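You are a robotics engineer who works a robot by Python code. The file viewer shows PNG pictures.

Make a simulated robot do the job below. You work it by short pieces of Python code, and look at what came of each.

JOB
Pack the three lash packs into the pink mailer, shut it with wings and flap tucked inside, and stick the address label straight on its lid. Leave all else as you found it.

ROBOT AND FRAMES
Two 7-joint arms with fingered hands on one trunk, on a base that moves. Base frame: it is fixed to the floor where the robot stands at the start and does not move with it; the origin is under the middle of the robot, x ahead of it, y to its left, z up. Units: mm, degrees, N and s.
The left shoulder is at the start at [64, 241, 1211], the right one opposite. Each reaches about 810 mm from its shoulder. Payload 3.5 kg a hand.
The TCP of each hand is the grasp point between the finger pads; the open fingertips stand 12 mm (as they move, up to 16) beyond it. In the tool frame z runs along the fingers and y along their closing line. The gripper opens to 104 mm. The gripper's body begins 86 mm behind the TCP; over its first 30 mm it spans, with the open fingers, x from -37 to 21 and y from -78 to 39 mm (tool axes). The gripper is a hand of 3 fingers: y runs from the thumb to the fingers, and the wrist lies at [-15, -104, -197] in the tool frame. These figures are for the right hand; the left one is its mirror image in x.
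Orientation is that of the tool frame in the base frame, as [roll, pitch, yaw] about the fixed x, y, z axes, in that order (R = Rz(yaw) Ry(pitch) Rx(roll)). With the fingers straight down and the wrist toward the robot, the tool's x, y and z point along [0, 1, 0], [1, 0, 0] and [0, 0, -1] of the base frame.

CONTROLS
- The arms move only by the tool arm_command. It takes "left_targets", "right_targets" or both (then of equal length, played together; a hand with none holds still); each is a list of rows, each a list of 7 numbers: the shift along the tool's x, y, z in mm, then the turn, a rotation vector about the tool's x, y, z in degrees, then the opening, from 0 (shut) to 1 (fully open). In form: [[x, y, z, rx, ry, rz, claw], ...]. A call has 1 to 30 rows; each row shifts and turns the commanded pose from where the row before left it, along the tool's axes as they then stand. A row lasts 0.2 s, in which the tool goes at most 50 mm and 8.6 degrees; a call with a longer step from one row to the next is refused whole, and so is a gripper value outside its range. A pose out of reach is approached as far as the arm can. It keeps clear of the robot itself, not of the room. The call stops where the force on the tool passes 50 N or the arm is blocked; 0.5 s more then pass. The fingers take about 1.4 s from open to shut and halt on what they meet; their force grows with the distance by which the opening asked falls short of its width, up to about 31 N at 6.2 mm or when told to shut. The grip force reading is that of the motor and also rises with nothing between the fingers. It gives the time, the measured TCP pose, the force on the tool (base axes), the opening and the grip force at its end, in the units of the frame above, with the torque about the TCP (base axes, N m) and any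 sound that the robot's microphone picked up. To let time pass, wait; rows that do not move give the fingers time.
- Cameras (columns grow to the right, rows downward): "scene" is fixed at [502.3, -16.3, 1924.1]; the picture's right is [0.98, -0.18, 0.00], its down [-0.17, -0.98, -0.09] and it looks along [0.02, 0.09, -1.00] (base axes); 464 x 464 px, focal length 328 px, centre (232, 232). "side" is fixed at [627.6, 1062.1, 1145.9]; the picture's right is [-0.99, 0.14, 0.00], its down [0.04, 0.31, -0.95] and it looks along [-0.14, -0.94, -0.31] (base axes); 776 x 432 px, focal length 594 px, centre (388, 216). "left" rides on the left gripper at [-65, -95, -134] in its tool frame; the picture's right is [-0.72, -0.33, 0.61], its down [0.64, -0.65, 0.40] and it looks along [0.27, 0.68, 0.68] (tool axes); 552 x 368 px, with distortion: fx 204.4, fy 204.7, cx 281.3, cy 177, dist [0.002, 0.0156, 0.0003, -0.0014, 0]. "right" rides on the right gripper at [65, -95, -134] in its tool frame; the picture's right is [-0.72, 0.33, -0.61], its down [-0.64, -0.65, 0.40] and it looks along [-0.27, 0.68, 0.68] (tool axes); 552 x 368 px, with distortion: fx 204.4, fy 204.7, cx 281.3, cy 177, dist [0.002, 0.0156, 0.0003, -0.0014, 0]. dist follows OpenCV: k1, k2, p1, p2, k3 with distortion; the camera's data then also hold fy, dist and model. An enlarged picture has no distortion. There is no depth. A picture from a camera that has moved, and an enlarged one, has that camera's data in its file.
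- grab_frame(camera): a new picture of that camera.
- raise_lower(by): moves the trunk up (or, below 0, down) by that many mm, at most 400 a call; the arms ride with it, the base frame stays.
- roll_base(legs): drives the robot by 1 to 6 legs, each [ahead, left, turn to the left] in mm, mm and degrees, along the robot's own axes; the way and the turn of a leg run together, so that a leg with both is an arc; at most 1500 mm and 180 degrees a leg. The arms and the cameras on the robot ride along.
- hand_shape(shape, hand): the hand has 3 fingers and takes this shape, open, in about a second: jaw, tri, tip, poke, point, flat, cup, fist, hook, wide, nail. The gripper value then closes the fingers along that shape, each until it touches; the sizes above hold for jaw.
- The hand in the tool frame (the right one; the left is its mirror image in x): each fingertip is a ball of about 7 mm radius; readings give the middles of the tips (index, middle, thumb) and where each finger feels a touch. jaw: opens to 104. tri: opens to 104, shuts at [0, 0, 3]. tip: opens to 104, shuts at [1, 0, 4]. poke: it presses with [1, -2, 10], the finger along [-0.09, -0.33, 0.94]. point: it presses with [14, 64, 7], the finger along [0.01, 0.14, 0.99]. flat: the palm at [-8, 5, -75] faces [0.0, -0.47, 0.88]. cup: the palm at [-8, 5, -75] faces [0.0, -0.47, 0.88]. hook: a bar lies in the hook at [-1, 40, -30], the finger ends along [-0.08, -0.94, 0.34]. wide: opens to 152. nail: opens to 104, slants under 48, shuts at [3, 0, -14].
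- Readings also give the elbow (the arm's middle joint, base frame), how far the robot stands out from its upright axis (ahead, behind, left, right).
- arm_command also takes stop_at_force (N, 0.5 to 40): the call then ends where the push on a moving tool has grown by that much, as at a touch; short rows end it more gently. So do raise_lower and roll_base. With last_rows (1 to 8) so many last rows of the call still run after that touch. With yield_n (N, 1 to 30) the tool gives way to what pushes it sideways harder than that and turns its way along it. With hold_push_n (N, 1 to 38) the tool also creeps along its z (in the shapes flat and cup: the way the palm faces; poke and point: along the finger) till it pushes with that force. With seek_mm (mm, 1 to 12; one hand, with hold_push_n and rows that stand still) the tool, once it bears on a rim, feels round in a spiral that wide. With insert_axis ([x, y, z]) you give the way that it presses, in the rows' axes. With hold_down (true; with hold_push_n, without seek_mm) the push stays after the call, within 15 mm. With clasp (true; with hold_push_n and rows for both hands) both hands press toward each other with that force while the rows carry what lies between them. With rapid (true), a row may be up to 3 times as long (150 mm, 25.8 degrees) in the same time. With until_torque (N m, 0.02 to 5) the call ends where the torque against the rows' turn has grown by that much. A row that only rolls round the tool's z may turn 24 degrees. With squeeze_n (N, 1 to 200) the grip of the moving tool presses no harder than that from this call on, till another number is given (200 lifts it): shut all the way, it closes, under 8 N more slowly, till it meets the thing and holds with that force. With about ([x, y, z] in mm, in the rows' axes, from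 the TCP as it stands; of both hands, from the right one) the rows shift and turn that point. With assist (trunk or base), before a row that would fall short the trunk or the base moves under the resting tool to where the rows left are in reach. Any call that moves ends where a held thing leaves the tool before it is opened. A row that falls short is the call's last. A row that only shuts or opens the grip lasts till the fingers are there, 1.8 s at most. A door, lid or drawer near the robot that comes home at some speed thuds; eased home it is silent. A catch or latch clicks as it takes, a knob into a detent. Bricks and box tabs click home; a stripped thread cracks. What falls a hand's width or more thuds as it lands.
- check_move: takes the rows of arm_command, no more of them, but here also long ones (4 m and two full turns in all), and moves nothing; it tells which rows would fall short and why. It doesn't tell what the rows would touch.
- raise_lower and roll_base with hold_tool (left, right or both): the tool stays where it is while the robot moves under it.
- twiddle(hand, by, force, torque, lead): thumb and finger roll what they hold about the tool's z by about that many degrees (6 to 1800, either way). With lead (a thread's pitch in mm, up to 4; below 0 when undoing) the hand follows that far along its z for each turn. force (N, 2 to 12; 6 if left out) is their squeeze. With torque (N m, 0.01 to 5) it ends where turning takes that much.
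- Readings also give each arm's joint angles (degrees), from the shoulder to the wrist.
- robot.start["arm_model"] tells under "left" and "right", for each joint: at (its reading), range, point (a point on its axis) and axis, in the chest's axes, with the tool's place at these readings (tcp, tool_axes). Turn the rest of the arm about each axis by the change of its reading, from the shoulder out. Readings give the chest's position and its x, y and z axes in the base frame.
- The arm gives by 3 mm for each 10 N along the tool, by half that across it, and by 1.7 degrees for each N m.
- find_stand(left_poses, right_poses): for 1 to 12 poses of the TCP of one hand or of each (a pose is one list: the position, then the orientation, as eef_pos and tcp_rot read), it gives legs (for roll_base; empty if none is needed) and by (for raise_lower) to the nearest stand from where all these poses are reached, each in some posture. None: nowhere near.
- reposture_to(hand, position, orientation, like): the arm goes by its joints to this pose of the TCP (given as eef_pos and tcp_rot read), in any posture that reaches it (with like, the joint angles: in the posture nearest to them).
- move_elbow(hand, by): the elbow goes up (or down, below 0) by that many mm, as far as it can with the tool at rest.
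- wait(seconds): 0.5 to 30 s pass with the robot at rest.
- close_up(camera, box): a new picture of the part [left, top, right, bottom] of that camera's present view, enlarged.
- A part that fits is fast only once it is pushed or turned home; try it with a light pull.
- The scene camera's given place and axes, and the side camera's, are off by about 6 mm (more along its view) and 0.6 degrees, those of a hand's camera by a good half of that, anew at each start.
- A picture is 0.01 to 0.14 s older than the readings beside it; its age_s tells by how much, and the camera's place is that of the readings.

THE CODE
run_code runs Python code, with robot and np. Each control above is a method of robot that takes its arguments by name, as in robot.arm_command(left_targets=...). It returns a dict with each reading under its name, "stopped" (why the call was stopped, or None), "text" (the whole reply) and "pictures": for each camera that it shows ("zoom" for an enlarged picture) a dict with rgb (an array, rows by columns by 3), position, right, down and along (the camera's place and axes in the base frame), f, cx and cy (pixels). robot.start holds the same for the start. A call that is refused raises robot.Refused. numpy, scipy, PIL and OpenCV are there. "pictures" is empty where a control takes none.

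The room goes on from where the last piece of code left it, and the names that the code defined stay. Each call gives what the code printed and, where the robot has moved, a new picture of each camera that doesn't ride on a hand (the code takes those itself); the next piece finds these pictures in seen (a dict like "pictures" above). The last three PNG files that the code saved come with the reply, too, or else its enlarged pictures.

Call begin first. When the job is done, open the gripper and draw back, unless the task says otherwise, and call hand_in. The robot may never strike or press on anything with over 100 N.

Request:
begin()

```text
The code runs in /workdir/runs/start0.
time: 0.0
left_eef_pos: [379.4, 364.5, 999.1]
left_tcp_rot: [179.9, 0.1, 90.0]
left_wrist_force: [0.2, -1.1, 0.0]
left_wrist_torque: [-0.01, 0.01, -0.03]
left_finger_gap: 103.7
left_grip_force: 0.1
left_shape: jaw
left_fingertips: [[-6.2, 58.5, 3.9], [11.7, 59.2, 4.3], [0.2, -59.3, 1.5]]
left_joint angles: [-3.7, 59.1, 23.7, 140.0, 55.7, -88.8, 31.6]
left_elbow: [62.5, 506.0, 1064.4]
right_eef_pos: [476.0, -437.5, 981.9]
right_tcp_rot: [179.9, 0.0, 90.0]
right_wrist_force: [0.4, 0.0, -0.7]
right_wrist_torque: [0.0, 0.0, 0.01]
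right_finger_gap: 103.6
right_grip_force: 0.0
right_shape: jaw
right_fingertips: [[5.9, 57.5, 2.9], [-11.6, 59.0, 4.4], [-0.1, -58.7, 1.9]]
right_joint angles: [18.9, 54.0, 9.2, 111.3, 52.6, -85.1, 11.9]
right_elbow: [125.3, -486.5, 1044.2]
trunk travel left (down, up): [-307.0, 447.0]
robot x, y, heading: [-1.1, -1.4, 0.1]
stands out: [552.0, 240.0, 582.0, 558.0]
chest position: [43.4, 0.1, 1212.8]
chest axes: [[0.9926, 0.0, -0.1217], [0.0, 1.0, 0.0], [0.1217, 0.0, 0.9926]]
at 0 s; pictures: scene, side
```

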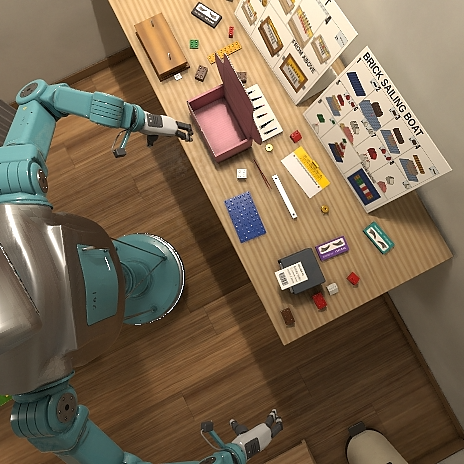

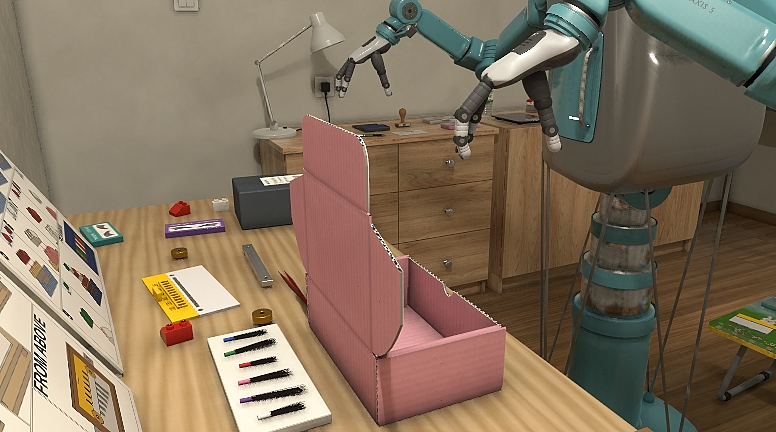

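```python
import numpy as np
from PIL import Image
print(robot.start.keys())
for k,v in robot.start['pictures'].items():
    print(k,{a:b for a,b in v.items() if a!='rgb'})
print(robot.start['arm_model'])
def save(p,name):
    Image.fromarray(p['rgb']).save(name)
r=robot.close_up(camera='scene',box=[150,0,310,160]); save(r['pictures']['zoom'],'a.png'); print({a:b for a,b in r['pictures']['zoom'].items() if a!='rgb'}, r['pictures']['zoom']['rgb'].shape)
r=robot.close_up(camera='scene',box=[260,190,410,340]); save(r['pictures']['zoom'],'b.png')
r=robot.close_up(camera='scene',box=[200,110,350,260]); save(r['pictures']['zoom'],'c.png')
```

```text
dict_keys(['stopped', 'text', 'time', 'left_eef_pos', 'left_tcp_rot', 'left_wrist_force', 'left_wrist_torque', 'left_finger_gap', 'left_grip_force', 'left_shape', 'left_fingertips', 'left_joint angles', 'left_elbow', 'right_eef_pos', 'right_tcp_rot', 'right_wrist_force', 'right_wrist_torque', 'right_finger_gap', 'right_grip_force', 'right_shape', 'right_fingertips', 'right_joint angles', 'right_elbow', 'trunk travel left (down, up)', 'robot x, y, heading', 'stands out', 'chest position', 'chest axes', 'pictures', 'arm_model'])
scene {'position': array([ 502.3,  -16.3, 1924.1]), 'right': array([ 0.9844, -0.1758,  0.    ]), 'down': array([-0.175 , -0.9805, -0.0897]), 'along': array([ 0.0158,  0.0883, -0.996 ]), 'f': 328.0, 'cx': 232.0, 'cy': 232.0, 'age_s': 0.117}
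right {'position': array([ 381.8, -372.6, 1116.1]), 'right': array([ 0.3269, -0.7195,  0.6128]), 'down': array([-0.6519, -0.6411, -0.405 ]), 'along': array([ 0.6842, -0.267 , -0.6786]), 'f': 204.4, 'cx': 281.3, 'cy': 177.0, 'fy': 204.7, 'dist': array([ 0.002 ,  0.0156,  0.0003, -0.0014,  0.    ]), 'model': 'radial', 'age_s': 0.115}
left {'position': array([ 284.2,  298.8, 1132.4]), 'right': array([-0.3272, -0.7196, -0.6125]), 'down': array([-0.6532,  0.6406, -0.4037]), 'along': array([ 0.6828,  0.268 , -0.6796]), 'f': 204.4, 'cx': 281.3, 'cy': 177.0, 'fy': 204.7, 'dist': array([ 0.002 ,  0.0156,  0.0003, -0.0014,  0.    ]), 'model': 'radial', 'age_s': 0.11}
side {'position': array([ 627.6, 1062.1, 1145.9]), 'right': array([-0.9897,  0.143 ,  0.    ]), 'down': array([ 0.0446,  0.3084, -0.9502]), 'along': array([-0.1359, -0.9404, -0.3116]), 'f': 593.5, 'cx': 388.0, 'cy': 216.0, 'age_s': 0.102}
{'left': {'at': [-3.68, 59.07, 23.71, 140.02, 55.72, -88.83, 31.64], 'range': [[-66.0, 170.0], [-23.0, 147.0], [-147.0, 147.0], [2.0, 144.0], [-164.0, 164.0], [-115.0, 115.0], [-172.0, 172.0]], 'point': [[20.0, 173.5, 0.0], [20.0, 240.5, 0.0], [17.0, 318.1, -46.4], [37.0, 505.2, -146.5], [112.8, 478.8, -98.3], [231.4, 379.5, 10.8], [269.6, 379.5, -28.8]], 'axis': [[0.0, -1.0, 0.0], [0.9979, 0.0, -0.0641], [0.033, -0.8578, 0.513], [0.3509, -0.4706, -0.8096], [-0.6265, 0.5245, -0.5765], [-0.3775, -0.8513, -0.3644], [-0.6946, 0.0, 0.7194]], 'slides': [False, False, False, False, False, False, False], 'tcp': [359.0, 364.4, -172.3], 'tool_axes': [[0.0, 1.0, 0.0], [0.9926, 0.0, 0.1217], [0.1217, 0.0, -0.9926]]}, 'right': {'at': [18.94, 53.97, 9.23, 111.28, 52.59, -85.07, 11.92], 'range': [[-66.0, 170.0], [-23.0, 147.0], [-147.0, 147.0], [2.0, 144.0], [-164.0, 164.0], [-115.0, 115.0], [-172.0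, 172.0]], 'point': [[20.0, -173.5, 0.0], [20.0, -240.5, 0.0], [37.3, -313.7, -50.3], [103.2, -487.1, -155.1], [185.4, -491.5, -110.6], [329.6, -452.6, 5.8], [367.8, -452.5, -33.7]], 'axis': [[0.0, -1.0, 0.0], [-0.9458, 0.0, -0.3246], [0.1909, -0.8087, -0.5563], [-0.4109, -0.5806, 0.7029], [0.7614, 0.2056, 0.6148], [0.1486, -0.9785, 0.1431], [0.6942, 0.0002, -0.7198]], 'slides': [False, False, False, False, False, False, False], 'tcp': [457.2, -437.4, -177.3], 'tool_axes': [[0.0001, 1.0, 0.0003], [0.9926, -0.0001, 0.1212], [0.1212, 0.0003, -0.9926]]}}
{'position': array([ 502.3,  -16.3, 1924.1]), 'right': array([ 0.9844, -0.1758,  0.    ]), 'down': array([-0.175 , -0.9805, -0.0897]), 'along': array([ 0.0158,  0.0883, -0.996 ]), 'f': 951.1, 'cx': 237.8, 'cy': 672.8, 'age_s': 0.117} (464, 464, 3)
at 0 s; pictures: a.png, b.png, c.png
```

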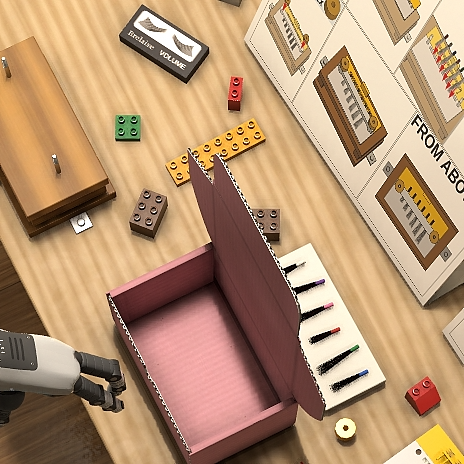

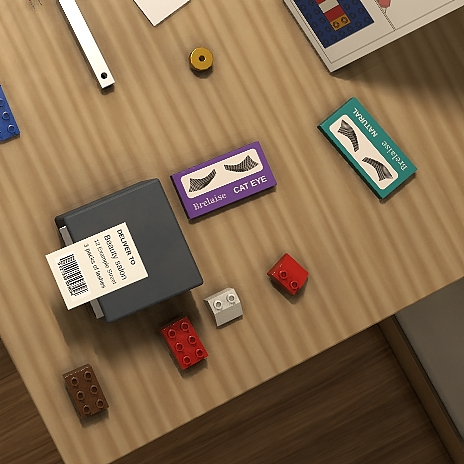

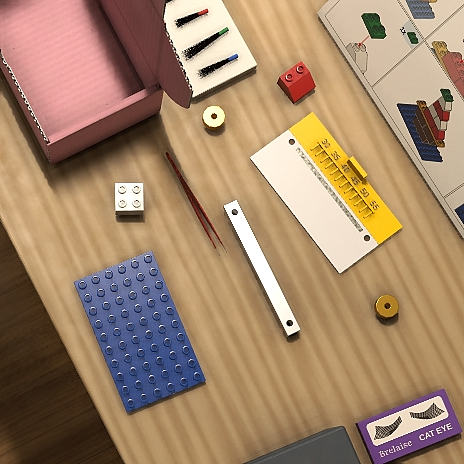

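```python
r=robot.close_up(camera='side',box=[270,100,530,432]); save(r['pictures']['zoom'],'a.png'); print(r['pictures']['zoom']['rgb'].shape)
r=robot.close_up(camera='side',box=[70,150,330,290]); save(r['pictures']['zoom'],'b.png')
im=np.hstack([robot.start['pictures']['left']['rgb'],robot.start['pictures']['right']['rgb']]); Image.fromarray(im).save('c.png')
```

```text
(432, 776, 3)
at 0 s; pictures: a.png, b.png, c.png
```

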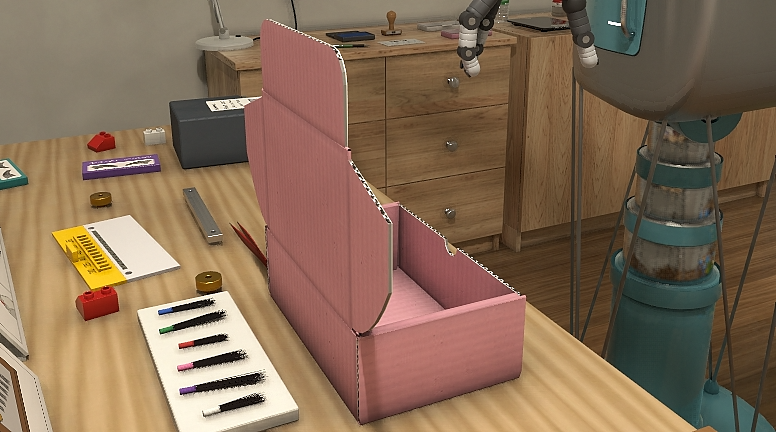

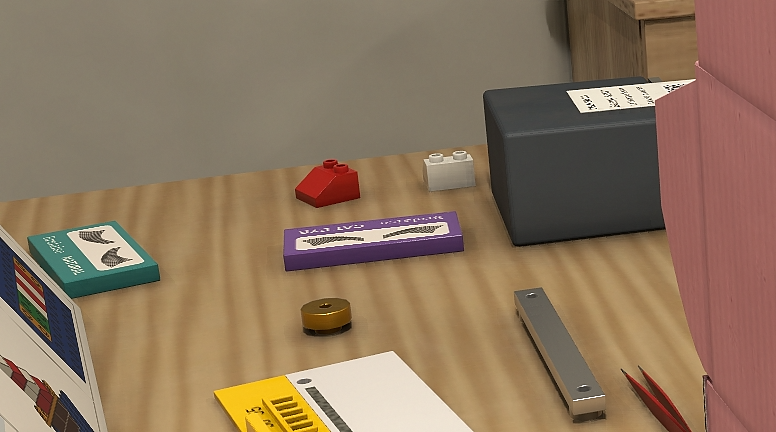

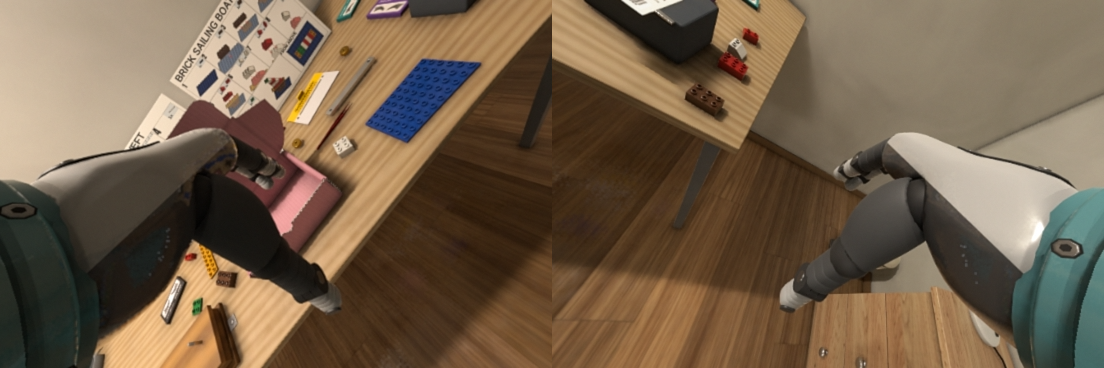

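```python
import cv2
from scipy.spatial.transform import Rotation as Rot
def ray(p,u,v):
    if 'dist' in p:
        K=np.array([[p['f'],0,p['cx']],[0,p['fy'],p['cy']],[0,0,1]])
        x,y=cv2.undistortPoints(np.array([[[u,v]]],float),K,np.array(p['dist'],float))[0,0]
    else:
        x=(u-p['cx'])/p['f']; y=(v-p['cy'])/p['f']
    d=x*np.array(p['right'])+y*np.array(p['down'])+np.array(p['along'])
    return np.array(p['position'],float),d/np.linalg.norm(d)
def onz(p,u,v,z):
    o,d=ray(p,u,v); return o+d*(z-o[2])/d[2]
def tri(*obs):
    A=np.zeros((3,3));b=np.zeros(3);rs=[]
    for p,u,v in obs:
        o,d=ray(p,u,v);M=np.eye(3)-np.outer(d,d);A+=M;b+=M@o;rs.append((o,M))
    X=np.linalg.solve(A,b)
    return X,[round(float(np.linalg.norm(M@(X-o))),1) for o,M in rs]
def proj(p,X):
    X=np.atleast_2d(np.array(X,float))-np.array(p['position'])
    c=np.stack([X@np.array(p['right']),X@np.array(p['down']),X@np.array(p['along'])],1)
    if 'dist' in p:
        K=np.array([[p['f'],0,p['cx']],[0,p['fy'],p['cy']],[0,0,1]])
        return cv2.projectPoints(c,np.zeros(3),np.zeros(3),K,np.array(p['dist'],float))[0][:,0]
    return np.stack([p['cx']+p['f']*c[:,0]/c[:,2],p['cy']+p['f']*c[:,1]/c[:,2]],1)
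def zoom(cam,box,name=None,scale=1):
    p=robot.close_up(camera=cam,box=box)['pictures']['zoom']
    if name:
        im=Image.fromarray(p['rgb'])
        if scale!=1: im=im.resize((int(im.width*scale),int(im.height*scale)),Image.LANCZOS)
        im.save(name)
    return p
np.set_printoptions(precision=1,suppress=True)
Z1=zoom('scene',[180,50,295,165],'a.png',2)
Z2=zoom('side',[290,240,520,432],'b.png')
Z3=zoom('side',[280,105,450,285],'c.png')
```

```text
at 0 s; pictures: a.png, b.png, c.png
```

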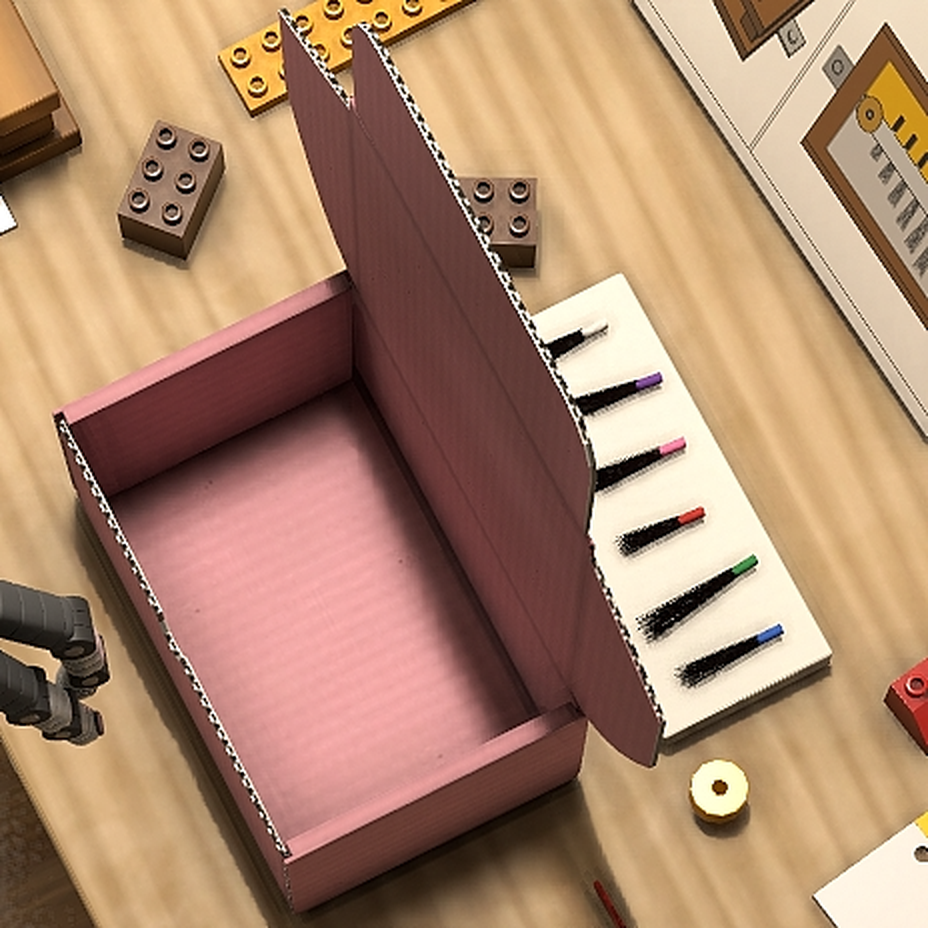

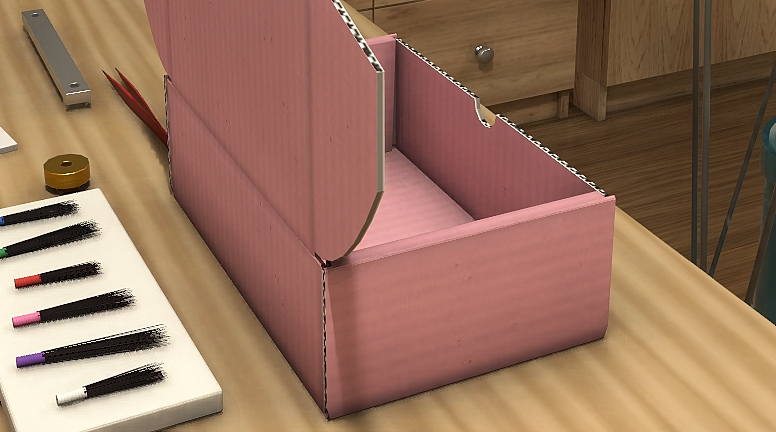

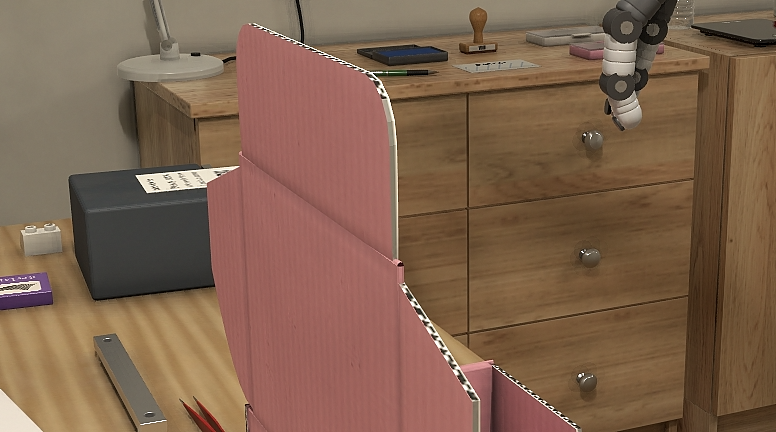

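```python
S0=robot.start['pictures']['scene']; D0=robot.start['pictures']['side']
pts={'FLt':((53,414),(614,197)),'BLt':((347,270),(325,268)),'FRt':((288,857),(394,35)),'BRt':((584,712),(165,76)),'BRb':((578,778),(171,193)),
'notch':((167,635),(487,122)),'washer':((719,787),(66,163)),'wingLtop':((284,10),(382,70))}
for k,(a,b) in pts.items():
    print(k,*tri((Z1,a[0]/2,a[1]/2),(Z2,*b)))
print('lidcornerL',*tri((Z1,352/2,102/2),(Z3,400,264)))
print('lidcornerR',*tri((Z1,592/2,540/2),(Z3,240,153)))
print('wingR',*tri((Z1,662/2,728/2),(Z3,208,180)))
print('wingL',*tri((Z1,284/2,10/2),(Z3,476,400)))
Z4=zoom('scene',[265,205,400,340],'a.png',2)
Z5=zoom('side',[70,150,330,290],'b.png')
Z6=zoom('scene',[170,0,250,80],'c.png',2)
```

```text
FLt [439.6 548.4 850.9] [6.2, 6.2]
BLt [574.1 587.7 850.9] [4.7, 4.7]
FRt [503.8 341.1 850.6] [6.6, 6.6]
BRt [637.2 379.6 850.1] [5.6, 5.6]
BRb [637.7 377.3 777. ] [6.5, 6.5]
notch [471.8 447.5 842.5] [4.9, 4.9]
washer [696.5 357.3 790.3] [6.4, 6.4]
wingLtop [560.  635.4 958.2] [5.4, 5.4]
lidcornerL [577.7 575.6 986.6] [4.6, 4.6]
lidcornerR [634.2 392.7 986.4] [5.5, 5.5]
wingR [651.3 328.6 957.2] [5.2, 5.2]
wingL [560.3 635.6 957.8] [5.2, 5.2]
at 0 s; pictures: a.png, b.png, c.png
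```

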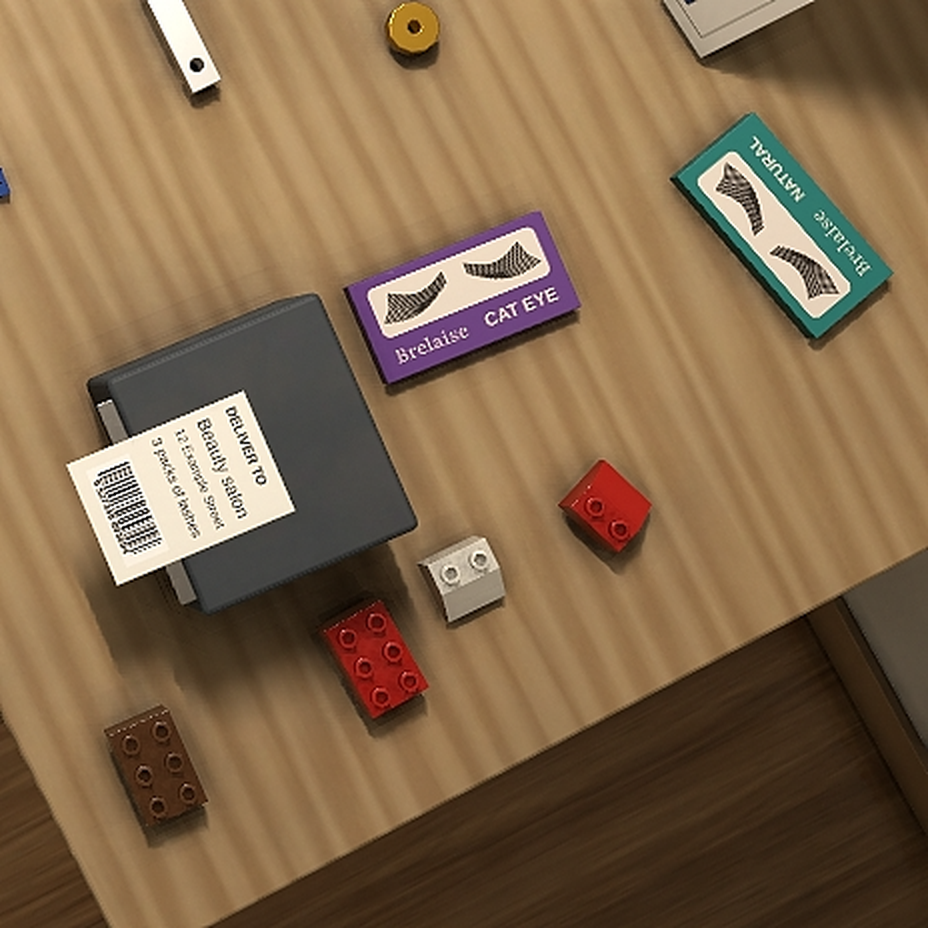

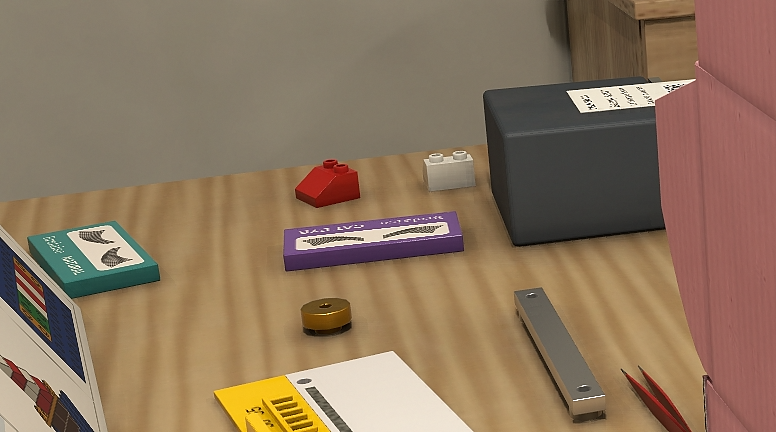

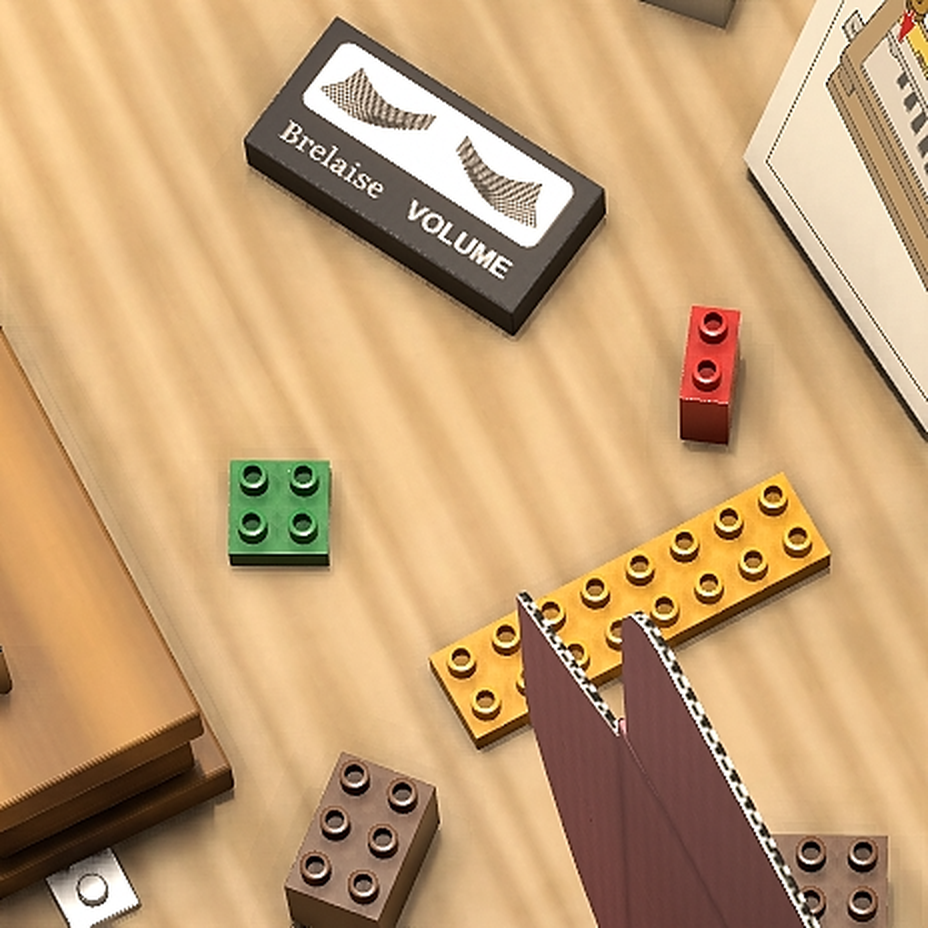

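```python
for k,(a,b) in {'pur1':((541,211),(284,256)),'pur2':((349,287),(463,237)),'pur3':((580,305),(284,229)),'pur4':((388,382),(458,212)),
 'teal1':((677,180),(158,264)),'teal2':((752,113),(59,280)),'teal3':((891,272),(27,235)),'teal4':((816,339),(114,221)),
 'lab1':((245,391),(579,112)),'lab2':((296,510),(567,90)),'wash':((414,27),(326,305))}.items():
    print(k,*tri((Z4,a[0]/2,a[1]/2),(Z5,*b)))
for a in [(67,464),(118,585)]: print('lab',onz(Z4,a[0]/2,a[1]/2,860))
for a in [(337,17),(605,189),(515,314),(245,141)]: print('blk',onz(Z6,a[0]/2,a[1]/2,790))
for a in [(283,345),(108,0),(455,256),(190,163)]: print('table',onz(S0,*a,777))
for a in [(303,440),(265,460)]: print('dresser',onz(S0,*a,800))
for a in [(185,280),(140,234),(140,325)]: print('base',onz(S0,*a,50))
for a in [(125,265),(122,310),(120,240)]: print('chest',onz(S0,*a,1000))
zoom('scene',[0,0,464,464],'a.png',2);
zoom('side',[400,0,776,432],'b.png');
```

```text
pur1 [891.7   2.5 783.5] [9.5, 9.5]
pur2 [788.3 -17.6 783.1] [9.6, 9.6]
pur3 [901.4 -47.5 784.3] [9.1, 9.1]
pur4 [797.5 -67.9 783.6] [10.1, 10.1]
teal1 [963.3   5.5 783.4] [9.0, 9.0]
teal2 [1009.2   32.2  785.2] [7.3, 7.3]
teal3 [1058.9  -59.5  784.7] [9.3, 9.3]
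teal4 [1014.9  -85.7  782.9] [9.5, 9.5]
lab1 [713.8 -56.8 850.1] [8.5, 8.5]
lab2 [ 725.7 -115.9  850.2] [9.4, 9.4]
wash [846.8 105.7 788.7] [8.4, 8.4]
lab [631.7 -75.1 860. ]
lab [ 644.6 -134.4  860. ]
blk [550.8 950.3 790. ]
blk [625.  877.5 790. ]
blk [589.5 840.8 790. ]
blk [514.9 913.7 790. ]
table [ 623.6 -325.5  777. ]
table [ 216.2 1027.1  777. ]
table [1271.5 -134.1  777. ]
table [416.1 355.9 777. ]
dresser [ 628.2 -626.5  800. ]
dresser [ 495.1 -665.2  800. ]
base [222.1 -72.   50. ]
base [ 10.8 231.2  50. ]
base [ -66.4 -273.9   50. ]
chest [ 205.4   26.9 1000. ]
chest [ 179.   -94.3 1000. ]
chest [ 201.8   98.9 1000. ]
at 0 s; pictures: a.png, b.png
```

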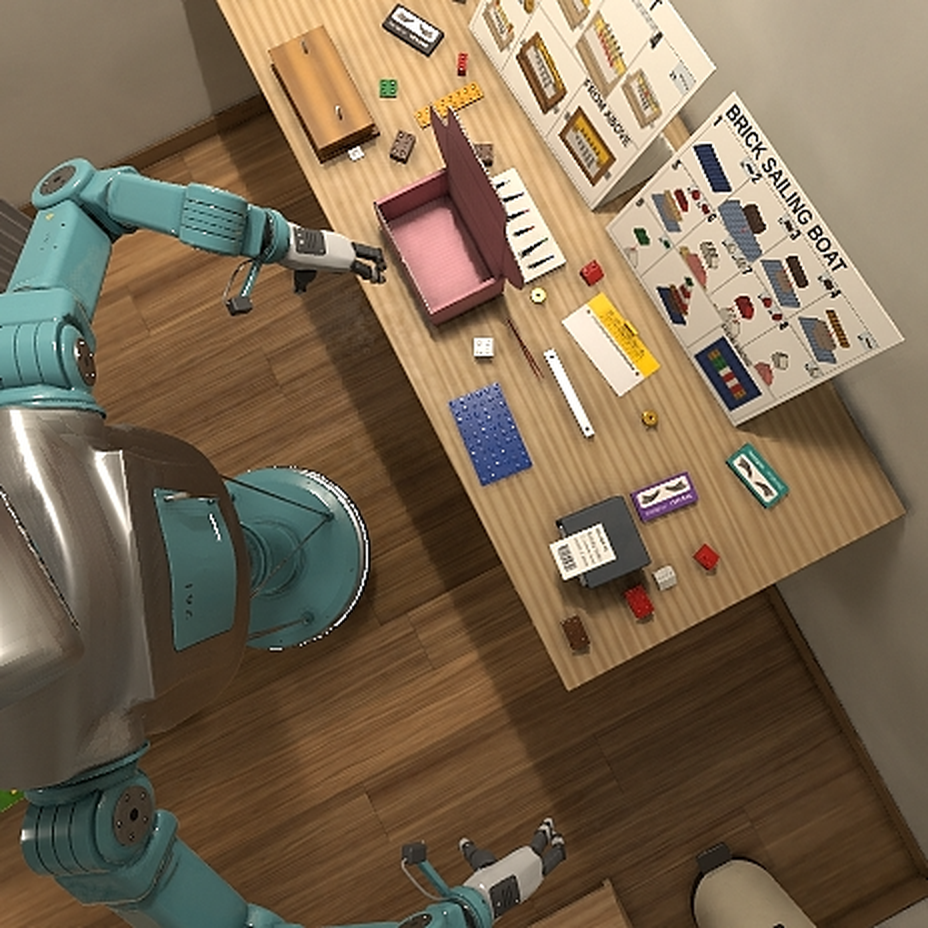

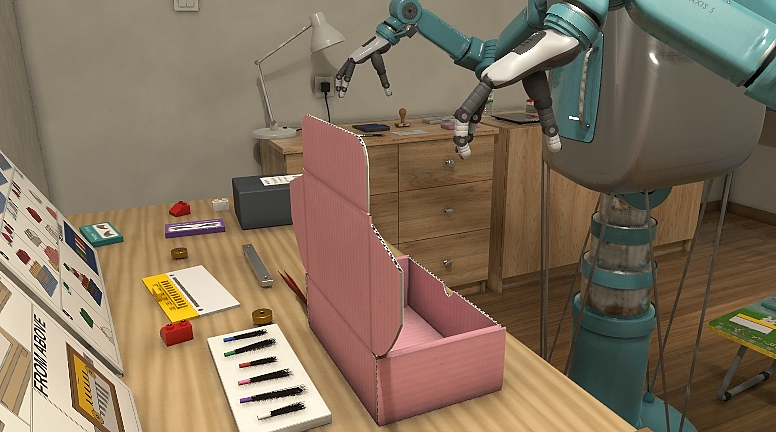

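```python
from PIL import ImageDraw
ST=dict(robot.start)
def upd(r):
    global ST
    ST={**ST,**r}
    if r.get('stopped'): print('STOPPED:',r['stopped'])
    return r
def pose(h):
    return np.array(ST[h+'_eef_pos'],float),Rot.from_euler('xyz',ST[h+'_tcp_rot'],degrees=True).as_matrix()
def tips(h):
    p,R=pose(h); return p+np.array(ST[h+'_fingertips'])@R.T
def mark(p,X,name,scale=2,rad=7):
    im=Image.fromarray(p['rgb']); im=im.resize((im.width*scale,im.height*scale),Image.LANCZOS); d=ImageDraw.Draw(im)
    X=np.atleast_2d(X)
    for x,uv in zip(X,proj(p,X)):
        r=rad*p['f']/((x-p['position'])@p['along'])*scale
        u,v=uv*scale; d.ellipse([u-r,v-r,u+r,v+r],outline=(0,255,0)); d.point((u,v),fill=(255,0,0))
    im.save(name); return proj(p,X)*scale
C1=zoom('side',[440,90,580,170]); print(mark(C1,tips('left'),'a.png',1))
C2=zoom('side',[300,40,440,118]); print(mark(C2,tips('right'),'b.png',1))
C3=zoom('scene',[130,95,208,173]); C4=zoom('scene',[215,386,293,464])
print(mark(C3,tips('left'),'t1.png',2)); print(mark(C4,tips('right'),'t2.png',2))
Image.fromarray(np.hstack([np.array(Image.open('t1.png')),np.array(Image.open('t2.png'))])).save('c.png')
```

```text
[[109.2 320.8]
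 [126.4 339. ]
 [610.7 302.2]]
[[218.2 289.5]
 [212.4 288.6]
 [473.8 282.1]]
[[686.7 518.2]
 [677.8 448.8]
 [205.7 572. ]]
[[649.4 265.3]
 [669.1 338.8]
 [160.6 385.8]]
at 0 s; pictures: t1.png, t2.png, c.png
```

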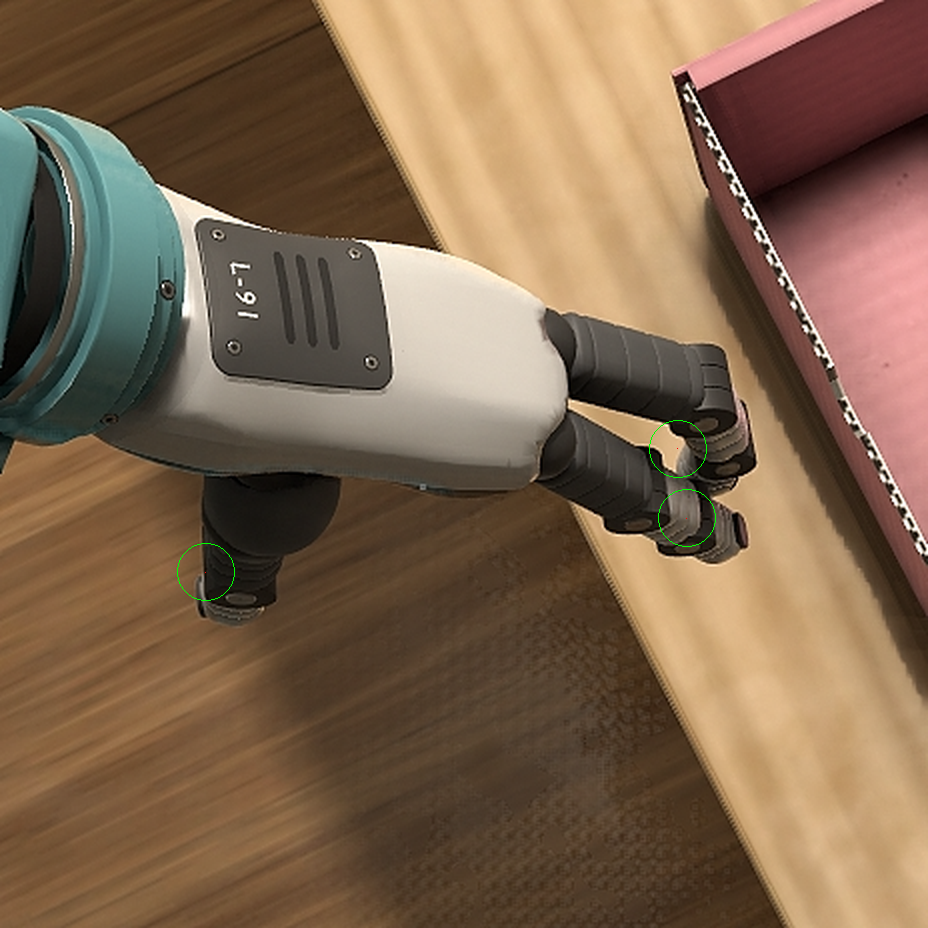

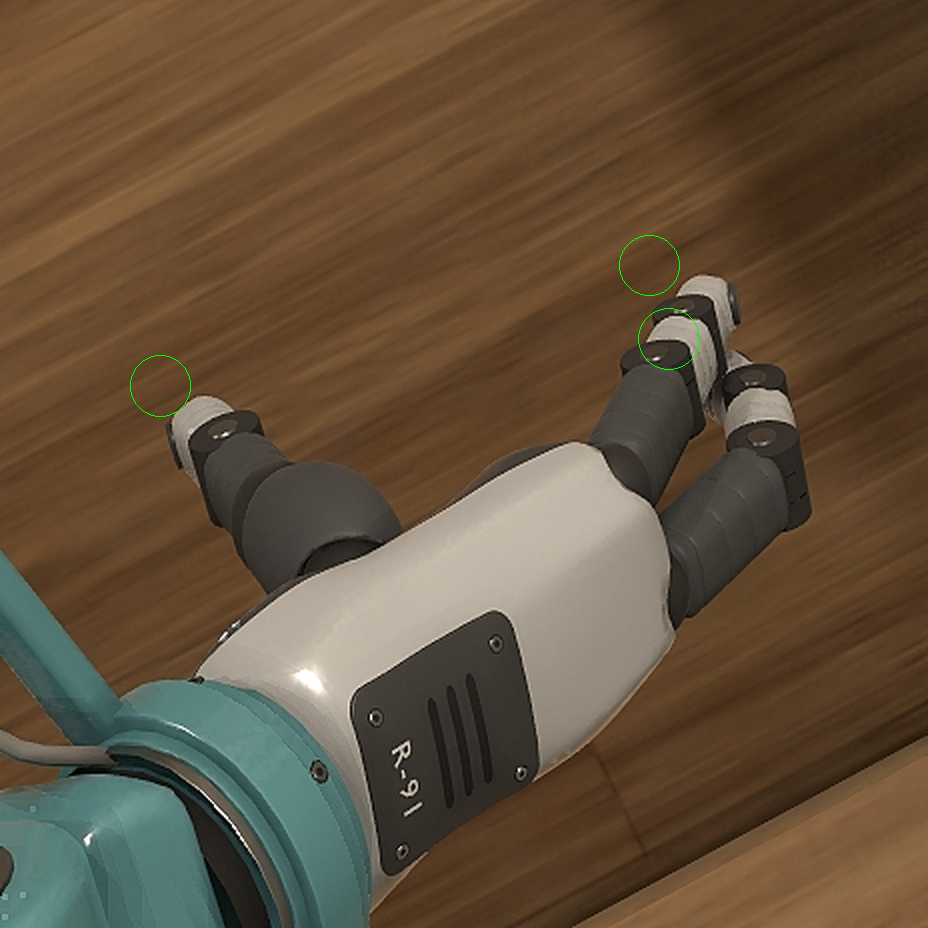

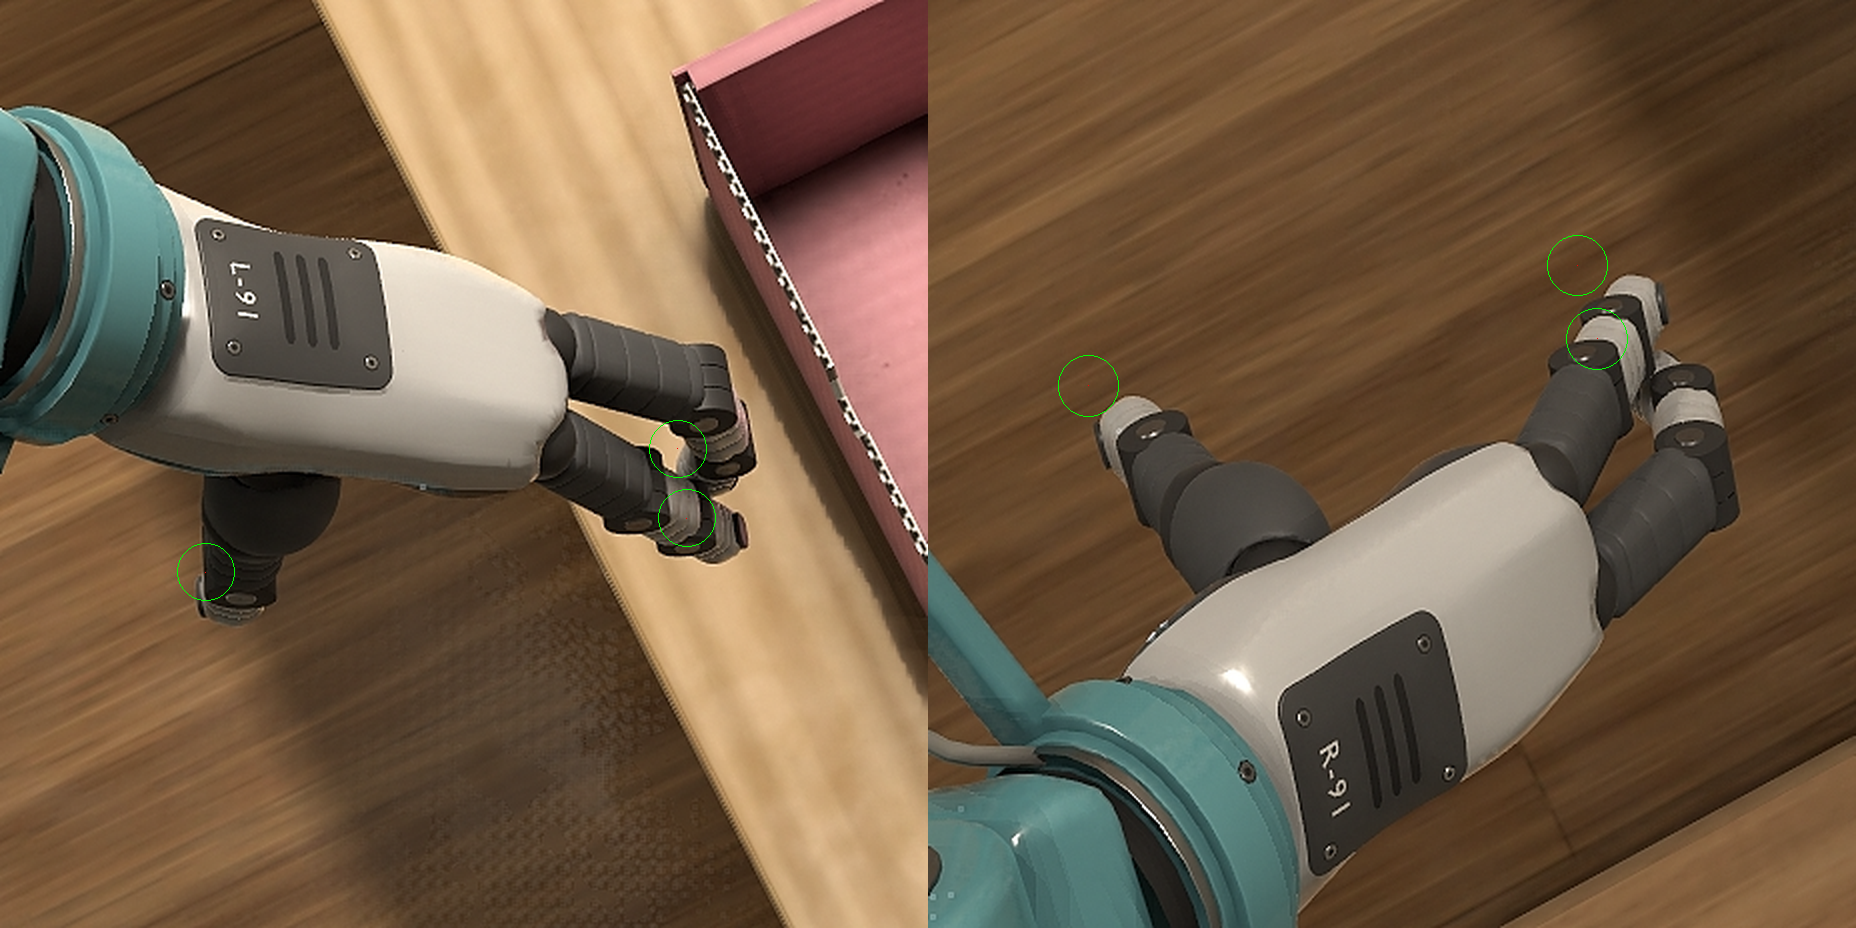

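View /workdir/runs/start0/a.png

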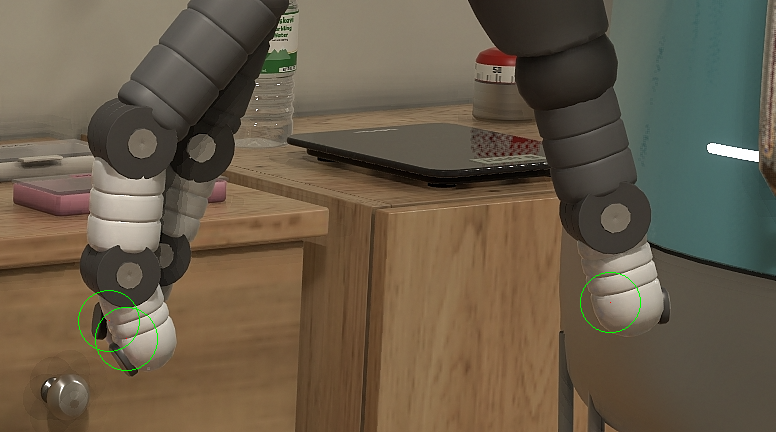

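View /workdir/runs/start0/b.png

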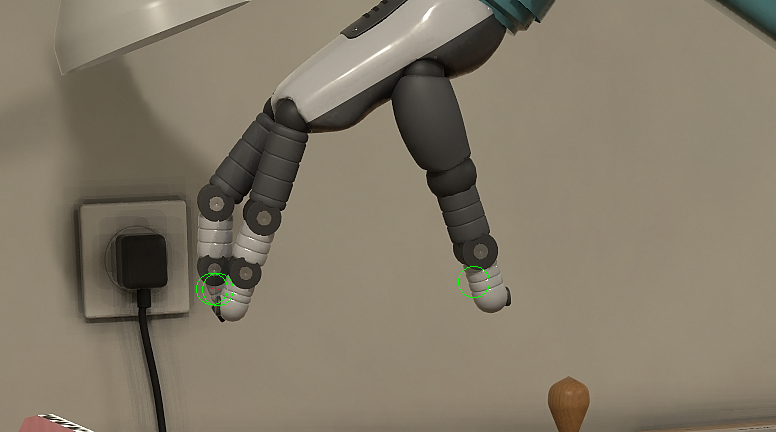

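```python
from scipy.optimize import least_squares
CORR={'scene':np.zeros(6),'side':np.zeros(6)}
def camname(p):
    q=np.array(p['position'])
    if np.linalg.norm(q-S0['position'])<1: return 'scene'
    if np.linalg.norm(q-D0['position'])<1: return 'side'
    return None
def cor(p,c=None):
    n=camname(p)
    if n is None or p.get('cor'): return p
    c=(c or CORR)[n]; R=Rot.from_rotvec(np.radians(c[3:])).as_matrix()
    q=dict(p); q['position']=np.array(p['position'])+c[:3]; q['cor']=True
    for k in('right','down','along'): q[k]=R@np.array(p[k])
    return q
tl,tr=tips('left'),tips('right')
KNOWN=[(C1,tl[1],(146,341)),(C1,tl[2],(628,303)),(C2,tr[0],(234,305)),(C2,tr[2],(489.5,297)),
       (C3,tl[0],(357,267)),(C3,tl[2],(116.5,297.5)),(C4,tr[0],(352.5,152)),(C4,tr[2],(101.5,213))]
TIES=[[(Z1,a[0]/2,a[1]/2),(Z2,*b)] for a,b in pts.values()]
TIES+=[[(Z4,a[0]/2,a[1]/2),(Z5,*b)] for a,b in [((541,211),(284,256)),((349,287),(463,237)),((580,305),(284,229)),((677,180),(158,264)),((891,272),(27,235)),((816,339),(114,221)),((245,391),(579,112)),((296,510),(567,90)),((414,27),(326,305))]]
def perp(p,u,v,X):
    o,d=ray(p,u,v); w=X-o; return w-d*(w@d)
def res(x):
    c={'scene':x[:6],'side':x[6:]}; r=[]
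    for p,X,uv in KNOWN: r+=list(perp(cor(p,c),*uv,X)/1.2)
    for t in TIES:
        ob=[(cor(p,c),u,v) for p,u,v in t]; X,_=tri(*ob)
        for p,u,v in ob: r+=list(perp(p,u,v,X)/0.8)
    r+=list(x/np.array([6,6,9,.6,.6,.6,6,9,6,.6,.6,.6]))
    return np.array(r)
s=least_squares(res,np.zeros(12)); print(np.round(s.x,2).tolist(),s.cost)
CORR={'scene':s.x[:6],'side':s.x[6:]}
print([round(np.linalg.norm(perp(cor(p),*uv,X)),1) for p,X,uv in KNOWN])
H=np.radians(16.5)
def TT(v):
    v=np.array(v,float); c,s=np.cos(H),np.sin(H); return np.stack([c*v[...,0]+s*v[...,1],-s*v[...,0]+c*v[...,1],v[...,2]],-1)
def BB(v):
    v=np.array(v,float); c,s=np.cos(H),np.sin(H); return np.stack([c*v[...,0]-s*v[...,1],s*v[...,0]+c*v[...,1],v[...,2]],-1)
for n,t in zip(list(pts)+['pur1','pur2','pur3','teal1','teal3','teal4','lab1','lab2','wash'],TIES):
    X,e=tri(*[(cor(p),u,v) for p,u,v in t]); print(n,X,TT(X),e)
```

```text
[-3.11, -0.34, -6.02, 0.42, 0.3, -0.29, 2.3, 3.46, -3.76, -0.42, -0.07, 0.2] 8.854049098527803
[np.float64(0.2), np.float64(0.4), np.float64(0.6), np.float64(0.2), np.float64(0.4), np.float64(0.5), np.float64(0.7), np.float64(1.3)]
FLt [439.3 552.4 852.7] [578.1 404.8 852.7] [0.5, 0.5]
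BLt [573.4 592.2 852.3] [718.  405.  852.3] [0.6, 0.6]
FRt [503.1 345.3 853.2] [580.5 188.2 853.2] [0.3, 0.3]
BRt [636.  384.2 851.9] [718.9 187.8 851.9] [0.6, 0.6]
BRb [636.4 382.2 779.5] [718.7 185.8 779.5] [0.0, 0.0]
notch [471.3 451.6 844.7] [580.1 299.2 844.7] [1.0, 1.0]
washer [694.8 362.4 792.6] [769.1 150.1 792.6] [0.1, 0.1]
wingLtop [559.6 639.7 958.4] [718.3 454.4 958.4] [0.7, 0.7]
pur1 [888.3   9.2 786.9] [ 854.3 -243.4  786.9] [0.5, 0.5]
pur2 [785.4 -10.7 787.2] [ 750.  -233.3  787.2] [0.8, 0.8]
pur3 [897.7 -40.3 788. ] [ 849.3 -293.6  788. ] [0.1, 0.1]
teal1 [959.5  12.3 786.4] [ 923.5 -260.8  786.4] [0.0, 0.0]
teal3 [1054.3  -52.2  787.7] [ 996.  -349.5  787.7] [0.4, 0.4]
teal4 [1010.5  -78.2  786.3] [ 946.7 -362.   786.3] [0.3, 0.3]
lab1 [711.4 -50.  854.3] [ 667.9 -250.   854.3] [0.1, 0.1]
lab2 [ 723.1 -108.5  854.7] [ 662.5 -309.4  854.7] [0.4, 0.4]
wash [843.9 111.8 791.7] [ 840.9 -132.5  791.7] [0.2, 0.2]
at 0 s; pictures: none, as the robot has not moved
```

```python
RB=Rot.from_euler('z',H).as_matrix()
def unit(v): v=np.array(v,float); return v/np.linalg.norm(v)
def RT(z,y):
    z=unit(z); y=np.array(y,float); y=unit(y-z*(y@z)); return np.stack([np.cross(y,z),y,z],1)
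def rx(a): return Rot.from_euler('x',a,degrees=True).as_matrix()
def ry(a): return Rot.from_euler('y',a,degrees=True).as_matrix()
def rz(a): return Rot.from_euler('z',a,degrees=True).as_matrix()
DOWN=RT([0,0,-1],[1,0,0])
def tp(h):
    p,R=pose(h); return TT(p),RB.T@R
CLAW={'left':1.0,'right':1.0}
def nsteps(a,b,step,ang):
    return max(1,int(np.ceil(np.linalg.norm(b[0]-a[0])/step-1e-6)),int(np.ceil(np.degrees(Rot.from_matrix(a[1].T@b[1]).magnitude())/ang-1e-6)))
def plan(ways,step=35,ang=7):
    # ways: dict hand-> list of (p,R,claw) in table frame (None = keep)
    cur={h:(*tp(h),CLAW[h]) for h in ways}; rows={h:[] for h in ways}
    for i in range(len(next(iter(ways.values())))):
        tg={}
        for h in ways:
            w=list(ways[h][i])+[None]*3
            tg[h]=(np.array(w[0],float) if w[0] is not None else cur[h][0], w[1] if w[1] is not None else cur[h][1], w[2] if w[2] is not None else cur[h][2])
        n=max(nsteps(cur[h],tg[h],step,ang) for h in ways)
        for h in ways:
            p0,R0,c0=cur[h]; p1,R1,c1=tg[h]; rv=Rot.from_matrix(R0.T@R1).as_rotvec()/n; R=R0
            for k in range(n):
                rows[h].append([*map(float,R.T@(p1-p0)/n),*map(float,np.degrees(rv)),float(c1)]); R=R@Rot.from_rotvec(rv).as_matrix()
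            cur[h]=tg[h]
    return rows
def show(h):
    p,R=tp(h); print(h,'t=%.1f'%ST['time'],'T',p,'z',np.round(R[:,2],2).tolist(),'y',np.round(R[:,1],2).tolist(),'F',TT(ST[h+'_wrist_force']),'gap',ST[h+'_finger_gap'],'grip',ST[h+'_grip_force'],'q',np.round(ST[h+'_joint angles']).tolist())
def run(ways,step=35,ang=7,quiet=False,**kw):
    rows=plan(ways,step,ang); n=len(next(iter(rows.values())))
    for i in range(0,n,30):
        r=upd(robot.arm_command(**{h+'_targets':rows[h][i:i+30] for h in rows},**kw))
        for h in rows: CLAW[h]=rows[h][i:i+30][-1][6]
        extra=[l for l in r['text'].split('\n') if not l.startswith(('time','left_','right_','trunk travel','robot x','stands out','chest '))]
        if extra: print(extra)
        if r.get('stopped'): break
    if not quiet:
        for h in rows: show(h)
    return r
def go(h,p=None,R=None,c=None,**kw): return run({h:[(p,R,c)]},**kw)
def chk(ways):
    rows=plan(ways,1e4,90); r=robot.check_move(**{h+'_targets':rows[h] for h in rows}); print(r['text']); return r
def basepose():
    x,y,h=ST['robot x, y, heading']; return TT([x,y,0])[:2],h-np.degrees(H)
def drive(X,Y,hd=0,**kw):
    (x,y),h=basepose(); d=rz(-h)@np.array([X-x,Y-y,0]); legs=[]
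    if abs(hd-h)>1: 
        legs.append([0,0,float(hd-h)]); d=rz(-hd)@np.array([X-x,Y-y,0])
    legs.append([float(d[0]),float(d[1]),0])
    r=upd(robot.roll_base(legs=legs,**kw)); print('base',basepose(),'chest',TT(ST['chest position'])); return r
Rl=RB.T@pose('left')[1]
w={'left':[(TT([370,470,1140]),Rl)],'right':[(TT([420,-400,1080]),Rl)]}
chk(w)
r=run(w); print(r['text'])
```

```text
every row is in reach
left fingertips at the last pose, as now bent (base frame): [[428.0, 464.0, 1136.0], [429.0, 481.0, 1135.0], [311.0, 470.0, 1137.0]]
right fingertips at the last pose, as now bent (base frame): [[478.0, -394.0, 1077.0], [479.0, -411.0, 1076.0], [361.0, -400.0, 1078.0]]
["left joints allow a turn about the tool's z of: [170.0, -180.0]", "right joints allow a turn about the tool's z of: [40.0, -200.0]"]
left t=1.7 T [ 488.2  345.7 1139.2] z [0.0, -0.0, -1.0] y [0.96, -0.29, 0.0] F [-0.3  0.7 -0.1] gap 103.7 grip 0.0 q [5.0, 71.0, 46.0, 120.0, 80.0, -102.0, 16.0]
right t=1.7 T [ 289.1 -502.2 1080.2] z [0.0, -0.0, -1.0] y [0.96, -0.28, 0.0] F [-0.   0.2 -0.3] gap 103.6 grip 0.1 q [24.0, 63.0, 15.0, 126.0, 66.0, -99.0, 26.0]
time: 1.7
left_eef_pos: [369.9, 470.1, 1139.2]
left_tcp_rot: [179.9, 0.2, 89.9]
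left_wrist_force: [-0.5, 0.6, -0.1]
left_wrist_torque: [-0.01, 0.01, 0.01]
left_finger_gap: 103.7
left_grip_force: 0.0
left_shape: jaw
left_fingertips: [[-6.2, 58.5, 3.9], [11.7, 59.2, 4.3], [0.2, -59.3, 1.5]]
left_joint angles: [5.2, 71.1, 46.1, 119.8, 80.0, -102.0, 15.9]
left_elbow: [80.6, 532.0, 1130.6]
right_eef_pos: [419.8, -399.4, 1080.2]
right_tcp_rot: [179.9, 0.0, 90.0]
right_wrist_force: [-0.1, 0.2, -0.3]
right_wrist_torque: [0.01, 0.0, 0.06]
right_finger_gap: 103.6
right_grip_force: 0.1
right_shape: jaw
right_fingertips: [[5.9, 57.5, 2.9], [-11.6, 59.0, 4.4], [-0.1, -58.7, 1.9]]
right_joint angles: [23.7, 63.2, 15.1, 126.5, 65.5, -99.1, 26.2]
right_elbow: [128.2, -512.5, 1098.9]
left joints allow a turn about the tool's z of: [170.0, -180.0]
right joints allow a turn about the tool's z of: [40.0, -200.0]
trunk travel left (down, up): [-307.0, 447.0]
robot x, y, heading: [-1.1, -1.4, 0.1]
stands out: [496.0, 240.0, 598.0, 588.0]
chest position: [43.5, 0.1, 1212.4]
chest axes: [[0.9925, 0.0, -0.122], [0.0, 1.0, 0.0], [0.122, 0.0, 0.9925]]
at 2 s; pictures: scene, side
```

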